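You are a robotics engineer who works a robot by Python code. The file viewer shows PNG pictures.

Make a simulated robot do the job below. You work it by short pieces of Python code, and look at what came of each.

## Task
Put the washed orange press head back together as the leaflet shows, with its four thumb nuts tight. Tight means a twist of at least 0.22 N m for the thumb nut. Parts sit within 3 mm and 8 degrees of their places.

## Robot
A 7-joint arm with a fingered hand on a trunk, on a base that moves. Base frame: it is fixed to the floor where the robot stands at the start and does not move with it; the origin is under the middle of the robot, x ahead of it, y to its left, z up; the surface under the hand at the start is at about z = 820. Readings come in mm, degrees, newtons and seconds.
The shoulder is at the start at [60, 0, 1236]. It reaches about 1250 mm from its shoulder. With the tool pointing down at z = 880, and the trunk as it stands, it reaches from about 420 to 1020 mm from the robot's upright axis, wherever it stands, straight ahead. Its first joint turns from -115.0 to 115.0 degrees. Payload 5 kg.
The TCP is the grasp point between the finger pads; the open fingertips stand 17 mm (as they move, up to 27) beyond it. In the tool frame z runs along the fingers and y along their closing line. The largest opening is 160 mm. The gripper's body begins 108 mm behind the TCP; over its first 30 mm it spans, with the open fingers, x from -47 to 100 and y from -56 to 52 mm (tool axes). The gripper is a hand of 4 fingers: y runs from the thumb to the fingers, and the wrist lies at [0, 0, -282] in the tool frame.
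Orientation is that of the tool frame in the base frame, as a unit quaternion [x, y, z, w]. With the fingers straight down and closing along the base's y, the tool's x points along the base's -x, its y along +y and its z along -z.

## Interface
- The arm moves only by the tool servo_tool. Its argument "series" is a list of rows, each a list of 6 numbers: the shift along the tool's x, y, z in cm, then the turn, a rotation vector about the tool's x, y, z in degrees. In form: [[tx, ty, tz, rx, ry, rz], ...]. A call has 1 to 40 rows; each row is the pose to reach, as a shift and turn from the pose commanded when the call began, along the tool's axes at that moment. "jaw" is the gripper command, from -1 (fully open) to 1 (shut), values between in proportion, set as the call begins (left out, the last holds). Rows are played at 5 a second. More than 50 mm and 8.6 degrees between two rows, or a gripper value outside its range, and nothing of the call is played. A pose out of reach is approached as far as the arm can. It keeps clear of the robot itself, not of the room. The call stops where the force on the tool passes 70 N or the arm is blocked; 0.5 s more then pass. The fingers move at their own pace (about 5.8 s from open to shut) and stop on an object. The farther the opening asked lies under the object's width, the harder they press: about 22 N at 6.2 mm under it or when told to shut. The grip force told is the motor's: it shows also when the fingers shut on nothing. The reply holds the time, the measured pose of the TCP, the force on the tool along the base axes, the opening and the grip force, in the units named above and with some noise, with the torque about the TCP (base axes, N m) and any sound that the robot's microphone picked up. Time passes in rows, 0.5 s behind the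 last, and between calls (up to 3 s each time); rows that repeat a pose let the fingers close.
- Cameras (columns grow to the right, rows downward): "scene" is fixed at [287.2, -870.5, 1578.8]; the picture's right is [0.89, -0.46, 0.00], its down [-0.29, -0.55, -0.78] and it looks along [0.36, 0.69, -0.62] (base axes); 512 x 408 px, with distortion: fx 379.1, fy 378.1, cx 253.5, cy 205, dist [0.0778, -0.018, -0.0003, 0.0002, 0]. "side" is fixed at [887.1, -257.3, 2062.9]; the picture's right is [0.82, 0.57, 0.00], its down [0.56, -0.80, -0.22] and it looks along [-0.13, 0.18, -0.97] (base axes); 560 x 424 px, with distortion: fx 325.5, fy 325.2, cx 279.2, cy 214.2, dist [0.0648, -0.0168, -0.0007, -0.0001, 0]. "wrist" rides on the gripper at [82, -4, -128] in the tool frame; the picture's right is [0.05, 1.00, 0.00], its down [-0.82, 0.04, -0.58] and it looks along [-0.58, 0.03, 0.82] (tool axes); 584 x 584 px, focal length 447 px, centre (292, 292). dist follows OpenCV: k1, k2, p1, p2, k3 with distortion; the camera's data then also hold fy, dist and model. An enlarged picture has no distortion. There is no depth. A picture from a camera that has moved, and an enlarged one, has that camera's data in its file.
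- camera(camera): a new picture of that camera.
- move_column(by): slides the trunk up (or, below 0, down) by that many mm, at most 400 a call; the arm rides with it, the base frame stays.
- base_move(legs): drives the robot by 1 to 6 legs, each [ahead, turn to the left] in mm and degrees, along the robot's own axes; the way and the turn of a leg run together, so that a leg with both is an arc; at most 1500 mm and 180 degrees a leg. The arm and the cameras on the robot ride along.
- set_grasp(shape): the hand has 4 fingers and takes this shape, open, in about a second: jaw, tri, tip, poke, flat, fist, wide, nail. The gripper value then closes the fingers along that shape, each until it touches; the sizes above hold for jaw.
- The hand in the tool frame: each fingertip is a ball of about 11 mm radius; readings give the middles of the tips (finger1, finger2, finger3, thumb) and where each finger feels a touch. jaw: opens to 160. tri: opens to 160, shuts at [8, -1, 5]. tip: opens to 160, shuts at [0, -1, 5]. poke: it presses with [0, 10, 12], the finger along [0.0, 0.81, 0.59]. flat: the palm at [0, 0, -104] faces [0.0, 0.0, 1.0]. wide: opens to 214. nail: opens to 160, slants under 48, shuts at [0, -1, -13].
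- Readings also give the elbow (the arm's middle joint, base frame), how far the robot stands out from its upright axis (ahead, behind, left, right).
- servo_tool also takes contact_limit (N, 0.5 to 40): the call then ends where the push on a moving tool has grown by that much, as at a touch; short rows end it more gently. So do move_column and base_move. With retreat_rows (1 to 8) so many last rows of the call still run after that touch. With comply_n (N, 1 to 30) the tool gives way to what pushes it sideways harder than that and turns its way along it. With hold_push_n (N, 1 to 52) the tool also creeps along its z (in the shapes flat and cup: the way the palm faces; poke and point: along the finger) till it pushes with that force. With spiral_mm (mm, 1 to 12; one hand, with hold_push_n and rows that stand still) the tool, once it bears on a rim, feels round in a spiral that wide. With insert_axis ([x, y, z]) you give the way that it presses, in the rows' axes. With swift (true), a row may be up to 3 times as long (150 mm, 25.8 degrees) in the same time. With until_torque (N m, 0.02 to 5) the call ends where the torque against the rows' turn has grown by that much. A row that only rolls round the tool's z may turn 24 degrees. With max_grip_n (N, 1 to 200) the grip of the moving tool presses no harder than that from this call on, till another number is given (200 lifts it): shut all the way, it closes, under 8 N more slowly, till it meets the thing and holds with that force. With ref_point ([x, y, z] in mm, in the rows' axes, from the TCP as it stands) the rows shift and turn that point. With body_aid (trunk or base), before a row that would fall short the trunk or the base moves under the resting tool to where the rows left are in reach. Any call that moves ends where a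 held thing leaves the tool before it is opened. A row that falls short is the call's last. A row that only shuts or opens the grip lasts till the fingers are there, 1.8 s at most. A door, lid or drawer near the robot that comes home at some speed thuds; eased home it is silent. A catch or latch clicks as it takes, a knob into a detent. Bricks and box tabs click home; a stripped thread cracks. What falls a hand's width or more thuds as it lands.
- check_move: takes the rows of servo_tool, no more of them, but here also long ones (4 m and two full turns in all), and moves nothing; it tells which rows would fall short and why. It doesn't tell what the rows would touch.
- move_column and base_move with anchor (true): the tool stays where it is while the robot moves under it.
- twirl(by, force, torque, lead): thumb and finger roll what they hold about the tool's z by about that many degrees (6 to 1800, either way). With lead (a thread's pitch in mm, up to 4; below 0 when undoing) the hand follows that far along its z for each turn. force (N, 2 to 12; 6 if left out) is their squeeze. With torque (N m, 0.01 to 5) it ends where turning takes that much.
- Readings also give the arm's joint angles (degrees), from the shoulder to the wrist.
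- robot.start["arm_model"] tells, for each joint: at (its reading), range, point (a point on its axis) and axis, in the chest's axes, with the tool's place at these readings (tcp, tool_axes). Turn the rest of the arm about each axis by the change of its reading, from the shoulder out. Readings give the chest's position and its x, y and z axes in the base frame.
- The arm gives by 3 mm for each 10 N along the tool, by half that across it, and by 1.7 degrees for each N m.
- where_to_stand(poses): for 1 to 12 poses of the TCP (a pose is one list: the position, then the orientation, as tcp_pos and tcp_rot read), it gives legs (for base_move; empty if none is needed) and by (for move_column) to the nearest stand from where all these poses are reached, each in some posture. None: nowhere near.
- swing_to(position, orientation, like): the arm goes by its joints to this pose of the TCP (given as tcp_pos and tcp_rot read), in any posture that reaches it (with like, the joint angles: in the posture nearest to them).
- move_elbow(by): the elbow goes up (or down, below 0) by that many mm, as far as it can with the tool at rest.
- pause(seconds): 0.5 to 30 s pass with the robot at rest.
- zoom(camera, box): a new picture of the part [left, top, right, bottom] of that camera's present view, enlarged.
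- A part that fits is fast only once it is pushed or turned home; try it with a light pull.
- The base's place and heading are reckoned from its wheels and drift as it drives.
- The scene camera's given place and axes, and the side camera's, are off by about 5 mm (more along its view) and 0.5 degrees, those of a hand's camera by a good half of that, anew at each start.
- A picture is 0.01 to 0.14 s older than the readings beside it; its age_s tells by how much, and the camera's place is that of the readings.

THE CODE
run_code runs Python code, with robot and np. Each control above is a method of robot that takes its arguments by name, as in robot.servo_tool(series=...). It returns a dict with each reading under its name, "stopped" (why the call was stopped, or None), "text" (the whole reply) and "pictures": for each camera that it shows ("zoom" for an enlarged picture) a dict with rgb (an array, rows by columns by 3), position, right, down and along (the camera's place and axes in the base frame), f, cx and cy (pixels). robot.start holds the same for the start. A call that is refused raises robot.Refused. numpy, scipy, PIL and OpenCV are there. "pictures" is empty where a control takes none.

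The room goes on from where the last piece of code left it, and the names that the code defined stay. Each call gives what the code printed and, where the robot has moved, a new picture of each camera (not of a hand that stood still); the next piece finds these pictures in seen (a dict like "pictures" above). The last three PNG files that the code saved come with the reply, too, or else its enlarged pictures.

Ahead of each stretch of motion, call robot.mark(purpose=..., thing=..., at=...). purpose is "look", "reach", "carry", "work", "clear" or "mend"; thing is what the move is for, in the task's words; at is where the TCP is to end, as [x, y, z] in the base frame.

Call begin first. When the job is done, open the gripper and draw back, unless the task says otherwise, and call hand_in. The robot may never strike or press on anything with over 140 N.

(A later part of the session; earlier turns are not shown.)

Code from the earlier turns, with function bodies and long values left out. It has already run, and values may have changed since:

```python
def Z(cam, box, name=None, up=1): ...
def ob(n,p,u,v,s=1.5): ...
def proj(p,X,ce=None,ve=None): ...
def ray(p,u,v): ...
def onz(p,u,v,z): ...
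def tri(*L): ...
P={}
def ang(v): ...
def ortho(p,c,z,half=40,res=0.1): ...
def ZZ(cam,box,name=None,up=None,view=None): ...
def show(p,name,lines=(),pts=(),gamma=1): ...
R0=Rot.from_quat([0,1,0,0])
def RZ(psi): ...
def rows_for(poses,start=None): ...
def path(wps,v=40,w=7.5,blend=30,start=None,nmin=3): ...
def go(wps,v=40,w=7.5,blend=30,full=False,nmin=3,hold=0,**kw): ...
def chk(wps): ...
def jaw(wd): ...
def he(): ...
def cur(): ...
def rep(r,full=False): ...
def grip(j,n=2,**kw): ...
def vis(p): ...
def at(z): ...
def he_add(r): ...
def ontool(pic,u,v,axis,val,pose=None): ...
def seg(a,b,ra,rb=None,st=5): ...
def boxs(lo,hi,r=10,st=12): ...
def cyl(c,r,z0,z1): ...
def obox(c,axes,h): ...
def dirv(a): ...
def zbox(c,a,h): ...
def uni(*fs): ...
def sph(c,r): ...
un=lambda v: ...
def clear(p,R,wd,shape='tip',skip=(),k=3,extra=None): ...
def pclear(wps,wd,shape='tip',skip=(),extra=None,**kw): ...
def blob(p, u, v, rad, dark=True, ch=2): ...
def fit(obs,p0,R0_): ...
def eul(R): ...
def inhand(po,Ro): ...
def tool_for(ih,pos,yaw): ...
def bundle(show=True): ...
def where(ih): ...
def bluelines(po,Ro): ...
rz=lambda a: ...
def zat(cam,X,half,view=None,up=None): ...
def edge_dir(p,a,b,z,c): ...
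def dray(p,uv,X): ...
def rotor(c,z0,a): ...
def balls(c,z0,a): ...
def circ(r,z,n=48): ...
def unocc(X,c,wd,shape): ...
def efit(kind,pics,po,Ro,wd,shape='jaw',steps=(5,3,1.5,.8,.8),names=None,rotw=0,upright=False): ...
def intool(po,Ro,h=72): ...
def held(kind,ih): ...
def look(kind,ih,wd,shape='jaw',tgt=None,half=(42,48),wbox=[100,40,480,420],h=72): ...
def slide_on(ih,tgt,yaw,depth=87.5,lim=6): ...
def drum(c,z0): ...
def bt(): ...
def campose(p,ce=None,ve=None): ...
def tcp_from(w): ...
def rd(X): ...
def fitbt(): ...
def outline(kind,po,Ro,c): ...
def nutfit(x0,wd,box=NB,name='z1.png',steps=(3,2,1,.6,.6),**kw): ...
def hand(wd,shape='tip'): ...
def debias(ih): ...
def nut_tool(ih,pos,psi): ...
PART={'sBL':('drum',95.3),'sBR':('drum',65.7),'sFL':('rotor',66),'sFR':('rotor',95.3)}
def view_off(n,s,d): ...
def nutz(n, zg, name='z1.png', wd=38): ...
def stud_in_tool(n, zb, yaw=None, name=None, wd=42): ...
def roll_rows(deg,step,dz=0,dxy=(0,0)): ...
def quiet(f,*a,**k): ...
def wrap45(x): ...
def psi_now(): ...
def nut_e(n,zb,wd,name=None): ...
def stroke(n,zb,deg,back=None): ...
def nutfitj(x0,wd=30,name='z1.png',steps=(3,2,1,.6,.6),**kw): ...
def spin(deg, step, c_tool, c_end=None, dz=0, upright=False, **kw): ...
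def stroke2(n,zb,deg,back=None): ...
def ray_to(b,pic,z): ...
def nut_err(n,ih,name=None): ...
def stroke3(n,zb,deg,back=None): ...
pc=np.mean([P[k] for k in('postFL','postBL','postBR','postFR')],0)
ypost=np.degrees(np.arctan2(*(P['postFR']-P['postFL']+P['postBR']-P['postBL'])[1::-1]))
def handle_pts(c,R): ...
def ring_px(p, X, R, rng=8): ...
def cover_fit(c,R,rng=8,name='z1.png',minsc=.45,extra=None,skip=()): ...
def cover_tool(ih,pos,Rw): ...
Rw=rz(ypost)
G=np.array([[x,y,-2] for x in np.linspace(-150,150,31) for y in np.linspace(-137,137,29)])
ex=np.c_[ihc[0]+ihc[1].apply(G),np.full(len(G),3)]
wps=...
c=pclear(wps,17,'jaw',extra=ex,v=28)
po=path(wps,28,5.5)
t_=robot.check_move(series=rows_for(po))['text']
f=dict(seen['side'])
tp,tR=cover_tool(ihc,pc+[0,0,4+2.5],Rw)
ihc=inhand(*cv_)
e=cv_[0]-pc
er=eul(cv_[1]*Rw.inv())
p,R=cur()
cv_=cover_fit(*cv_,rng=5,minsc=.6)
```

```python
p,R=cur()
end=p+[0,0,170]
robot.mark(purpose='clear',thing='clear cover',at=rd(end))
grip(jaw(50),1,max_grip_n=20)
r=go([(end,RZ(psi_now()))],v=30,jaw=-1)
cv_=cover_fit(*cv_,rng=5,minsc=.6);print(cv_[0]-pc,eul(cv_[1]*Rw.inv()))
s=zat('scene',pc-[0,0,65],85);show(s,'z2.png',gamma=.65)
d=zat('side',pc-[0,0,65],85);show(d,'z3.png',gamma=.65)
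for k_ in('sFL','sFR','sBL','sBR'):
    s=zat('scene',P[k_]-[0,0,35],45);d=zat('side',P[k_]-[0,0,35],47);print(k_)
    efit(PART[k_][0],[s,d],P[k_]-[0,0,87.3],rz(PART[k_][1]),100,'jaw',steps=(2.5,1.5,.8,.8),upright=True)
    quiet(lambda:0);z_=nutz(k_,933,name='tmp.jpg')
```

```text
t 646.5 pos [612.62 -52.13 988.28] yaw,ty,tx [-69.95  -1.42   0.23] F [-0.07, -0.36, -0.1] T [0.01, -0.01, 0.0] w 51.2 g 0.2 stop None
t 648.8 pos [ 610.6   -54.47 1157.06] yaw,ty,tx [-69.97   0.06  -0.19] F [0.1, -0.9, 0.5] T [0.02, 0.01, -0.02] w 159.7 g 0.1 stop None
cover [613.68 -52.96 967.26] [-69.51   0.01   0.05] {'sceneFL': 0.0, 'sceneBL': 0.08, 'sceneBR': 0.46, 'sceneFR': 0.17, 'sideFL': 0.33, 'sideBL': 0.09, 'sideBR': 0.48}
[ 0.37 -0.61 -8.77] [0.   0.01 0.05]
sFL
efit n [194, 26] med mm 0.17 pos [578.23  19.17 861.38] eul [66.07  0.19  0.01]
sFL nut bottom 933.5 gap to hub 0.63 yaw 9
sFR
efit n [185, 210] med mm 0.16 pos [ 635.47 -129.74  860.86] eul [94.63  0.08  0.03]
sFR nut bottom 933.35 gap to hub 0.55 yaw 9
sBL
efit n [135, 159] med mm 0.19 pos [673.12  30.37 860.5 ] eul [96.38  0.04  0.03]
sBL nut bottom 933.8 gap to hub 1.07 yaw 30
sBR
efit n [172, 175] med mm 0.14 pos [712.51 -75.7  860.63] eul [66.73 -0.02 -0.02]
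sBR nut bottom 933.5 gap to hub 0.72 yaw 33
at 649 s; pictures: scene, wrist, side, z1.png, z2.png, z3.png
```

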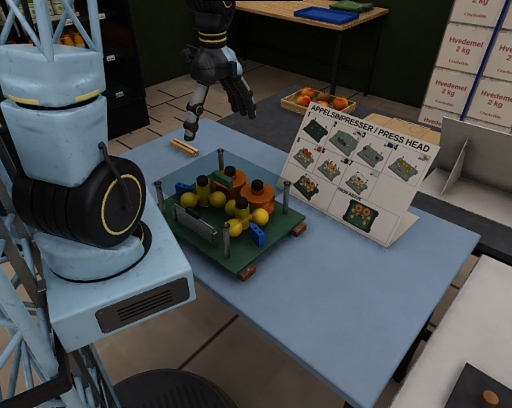

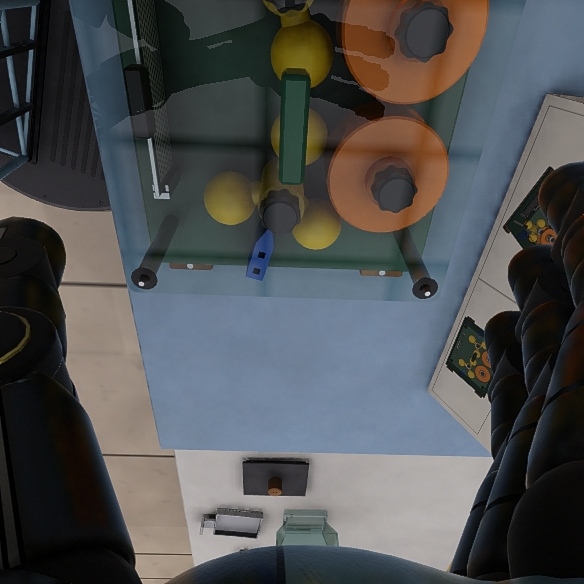

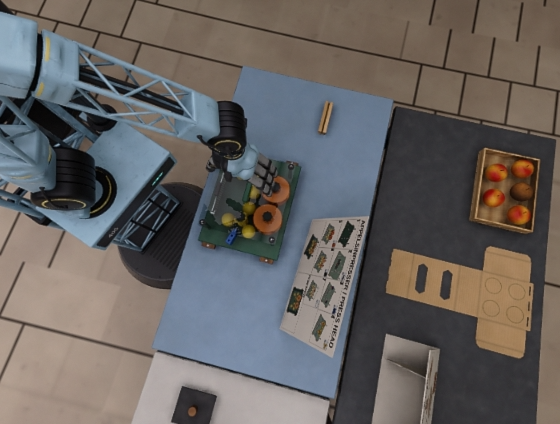

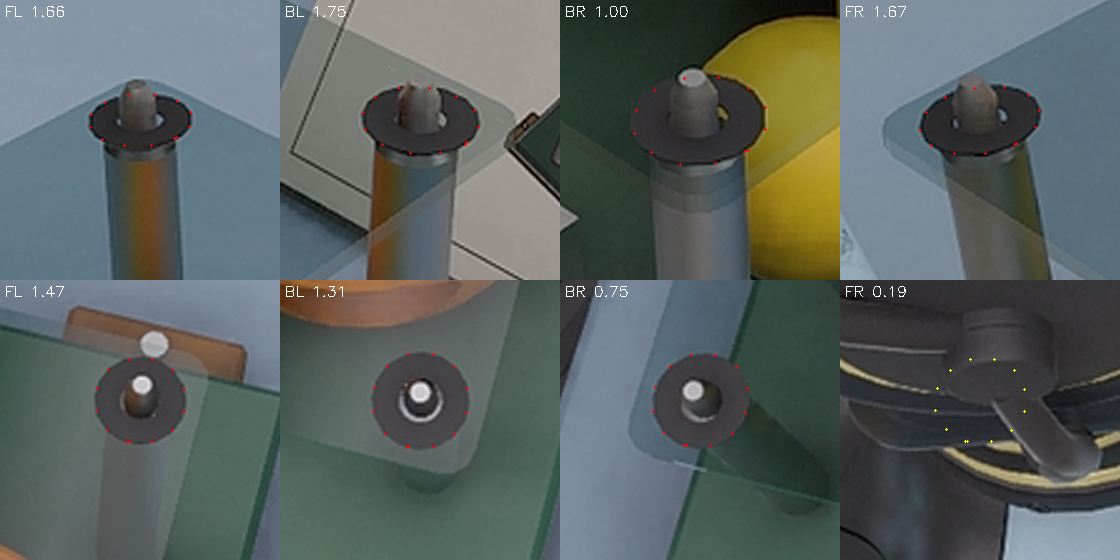

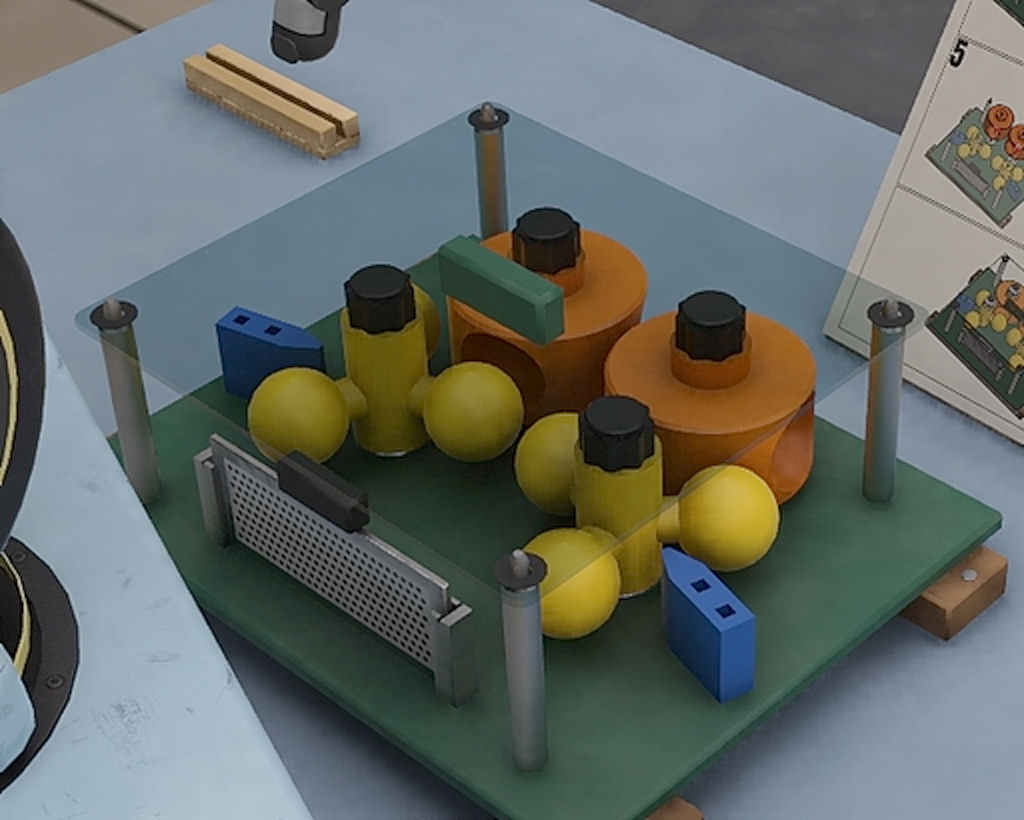

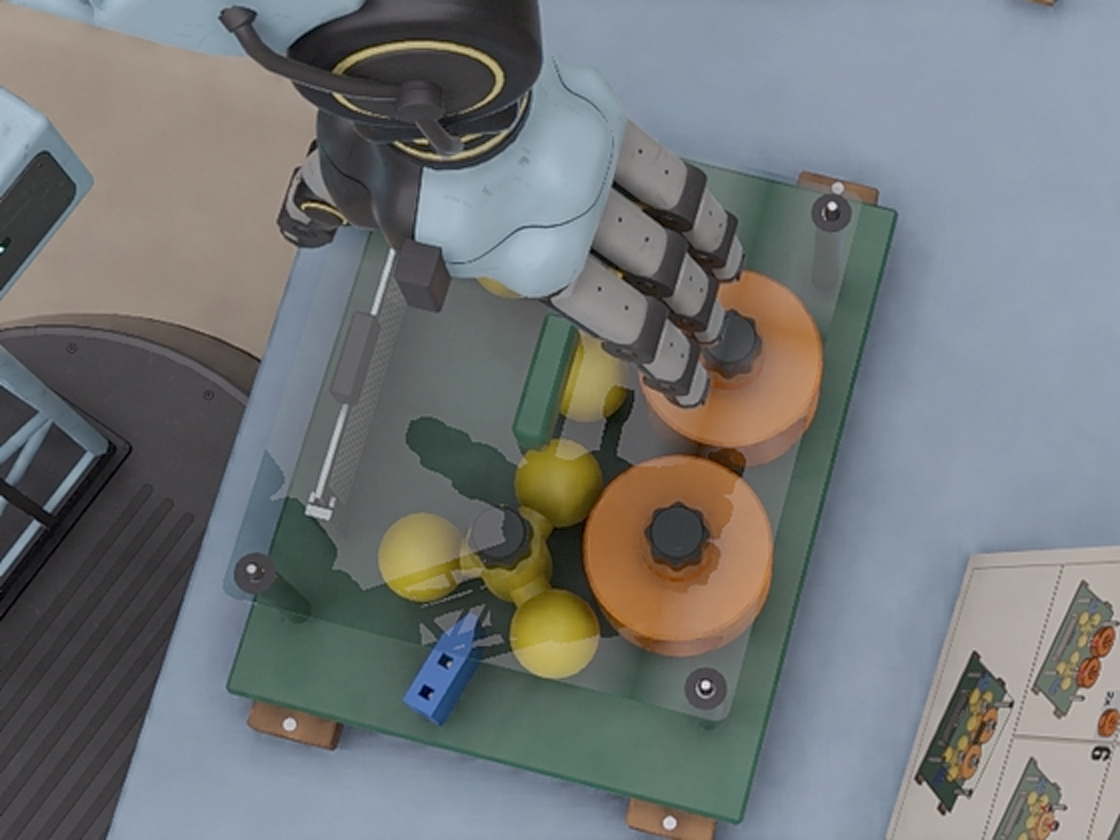

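```python
s=zat('scene',P['sBR'],45);show(s,'z1.png',gamma=.6)
s=zat('scene',P['sFL'],45);show(s,'z2.png',gamma=.6)
```

```text
at 649 s; pictures: z1.png, z2.png
```

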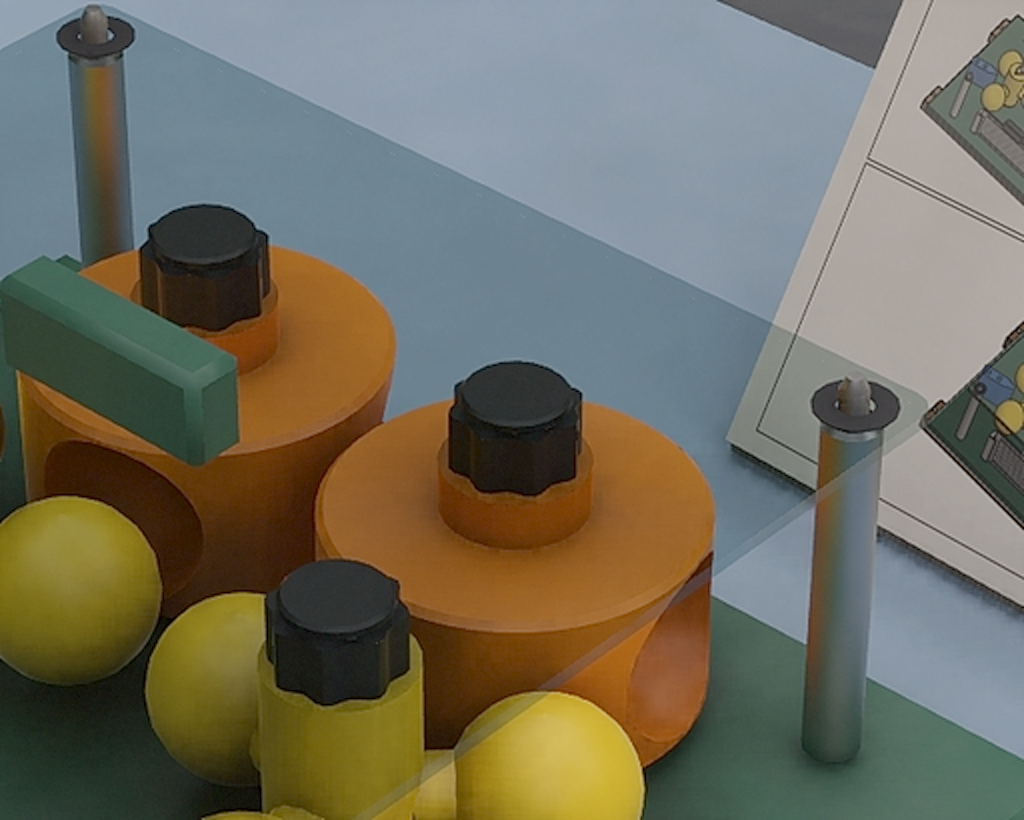

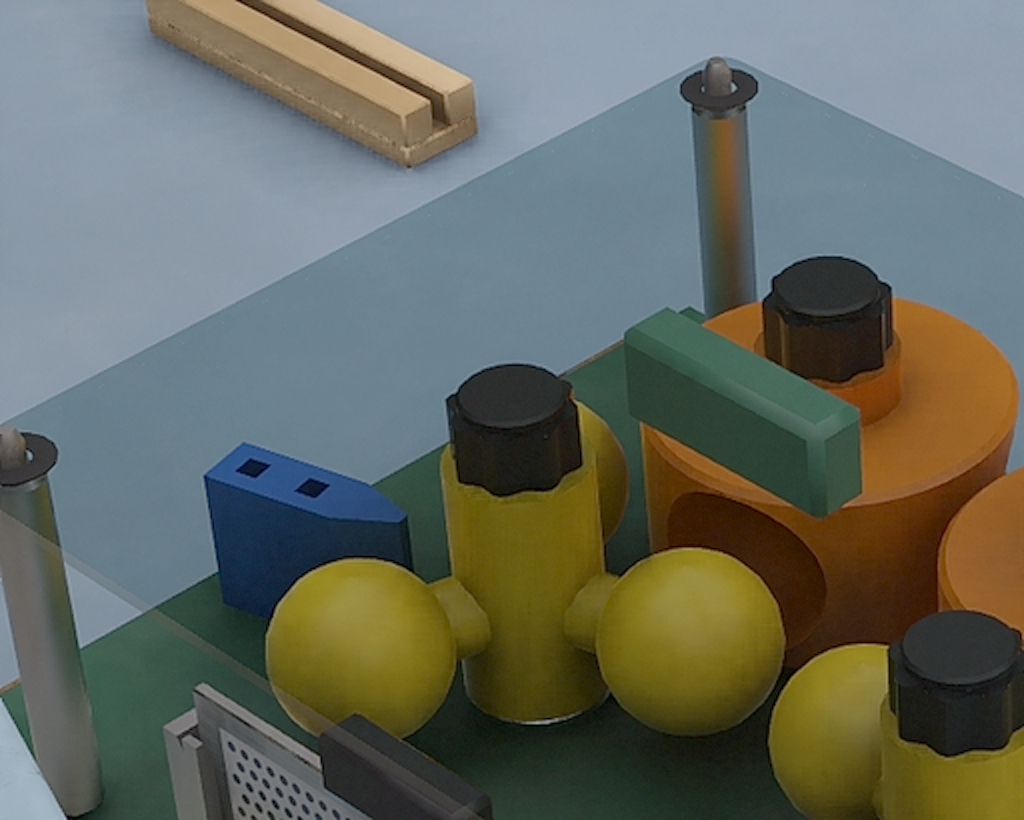

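Request:
hand_in()

```text
Handed in.
```

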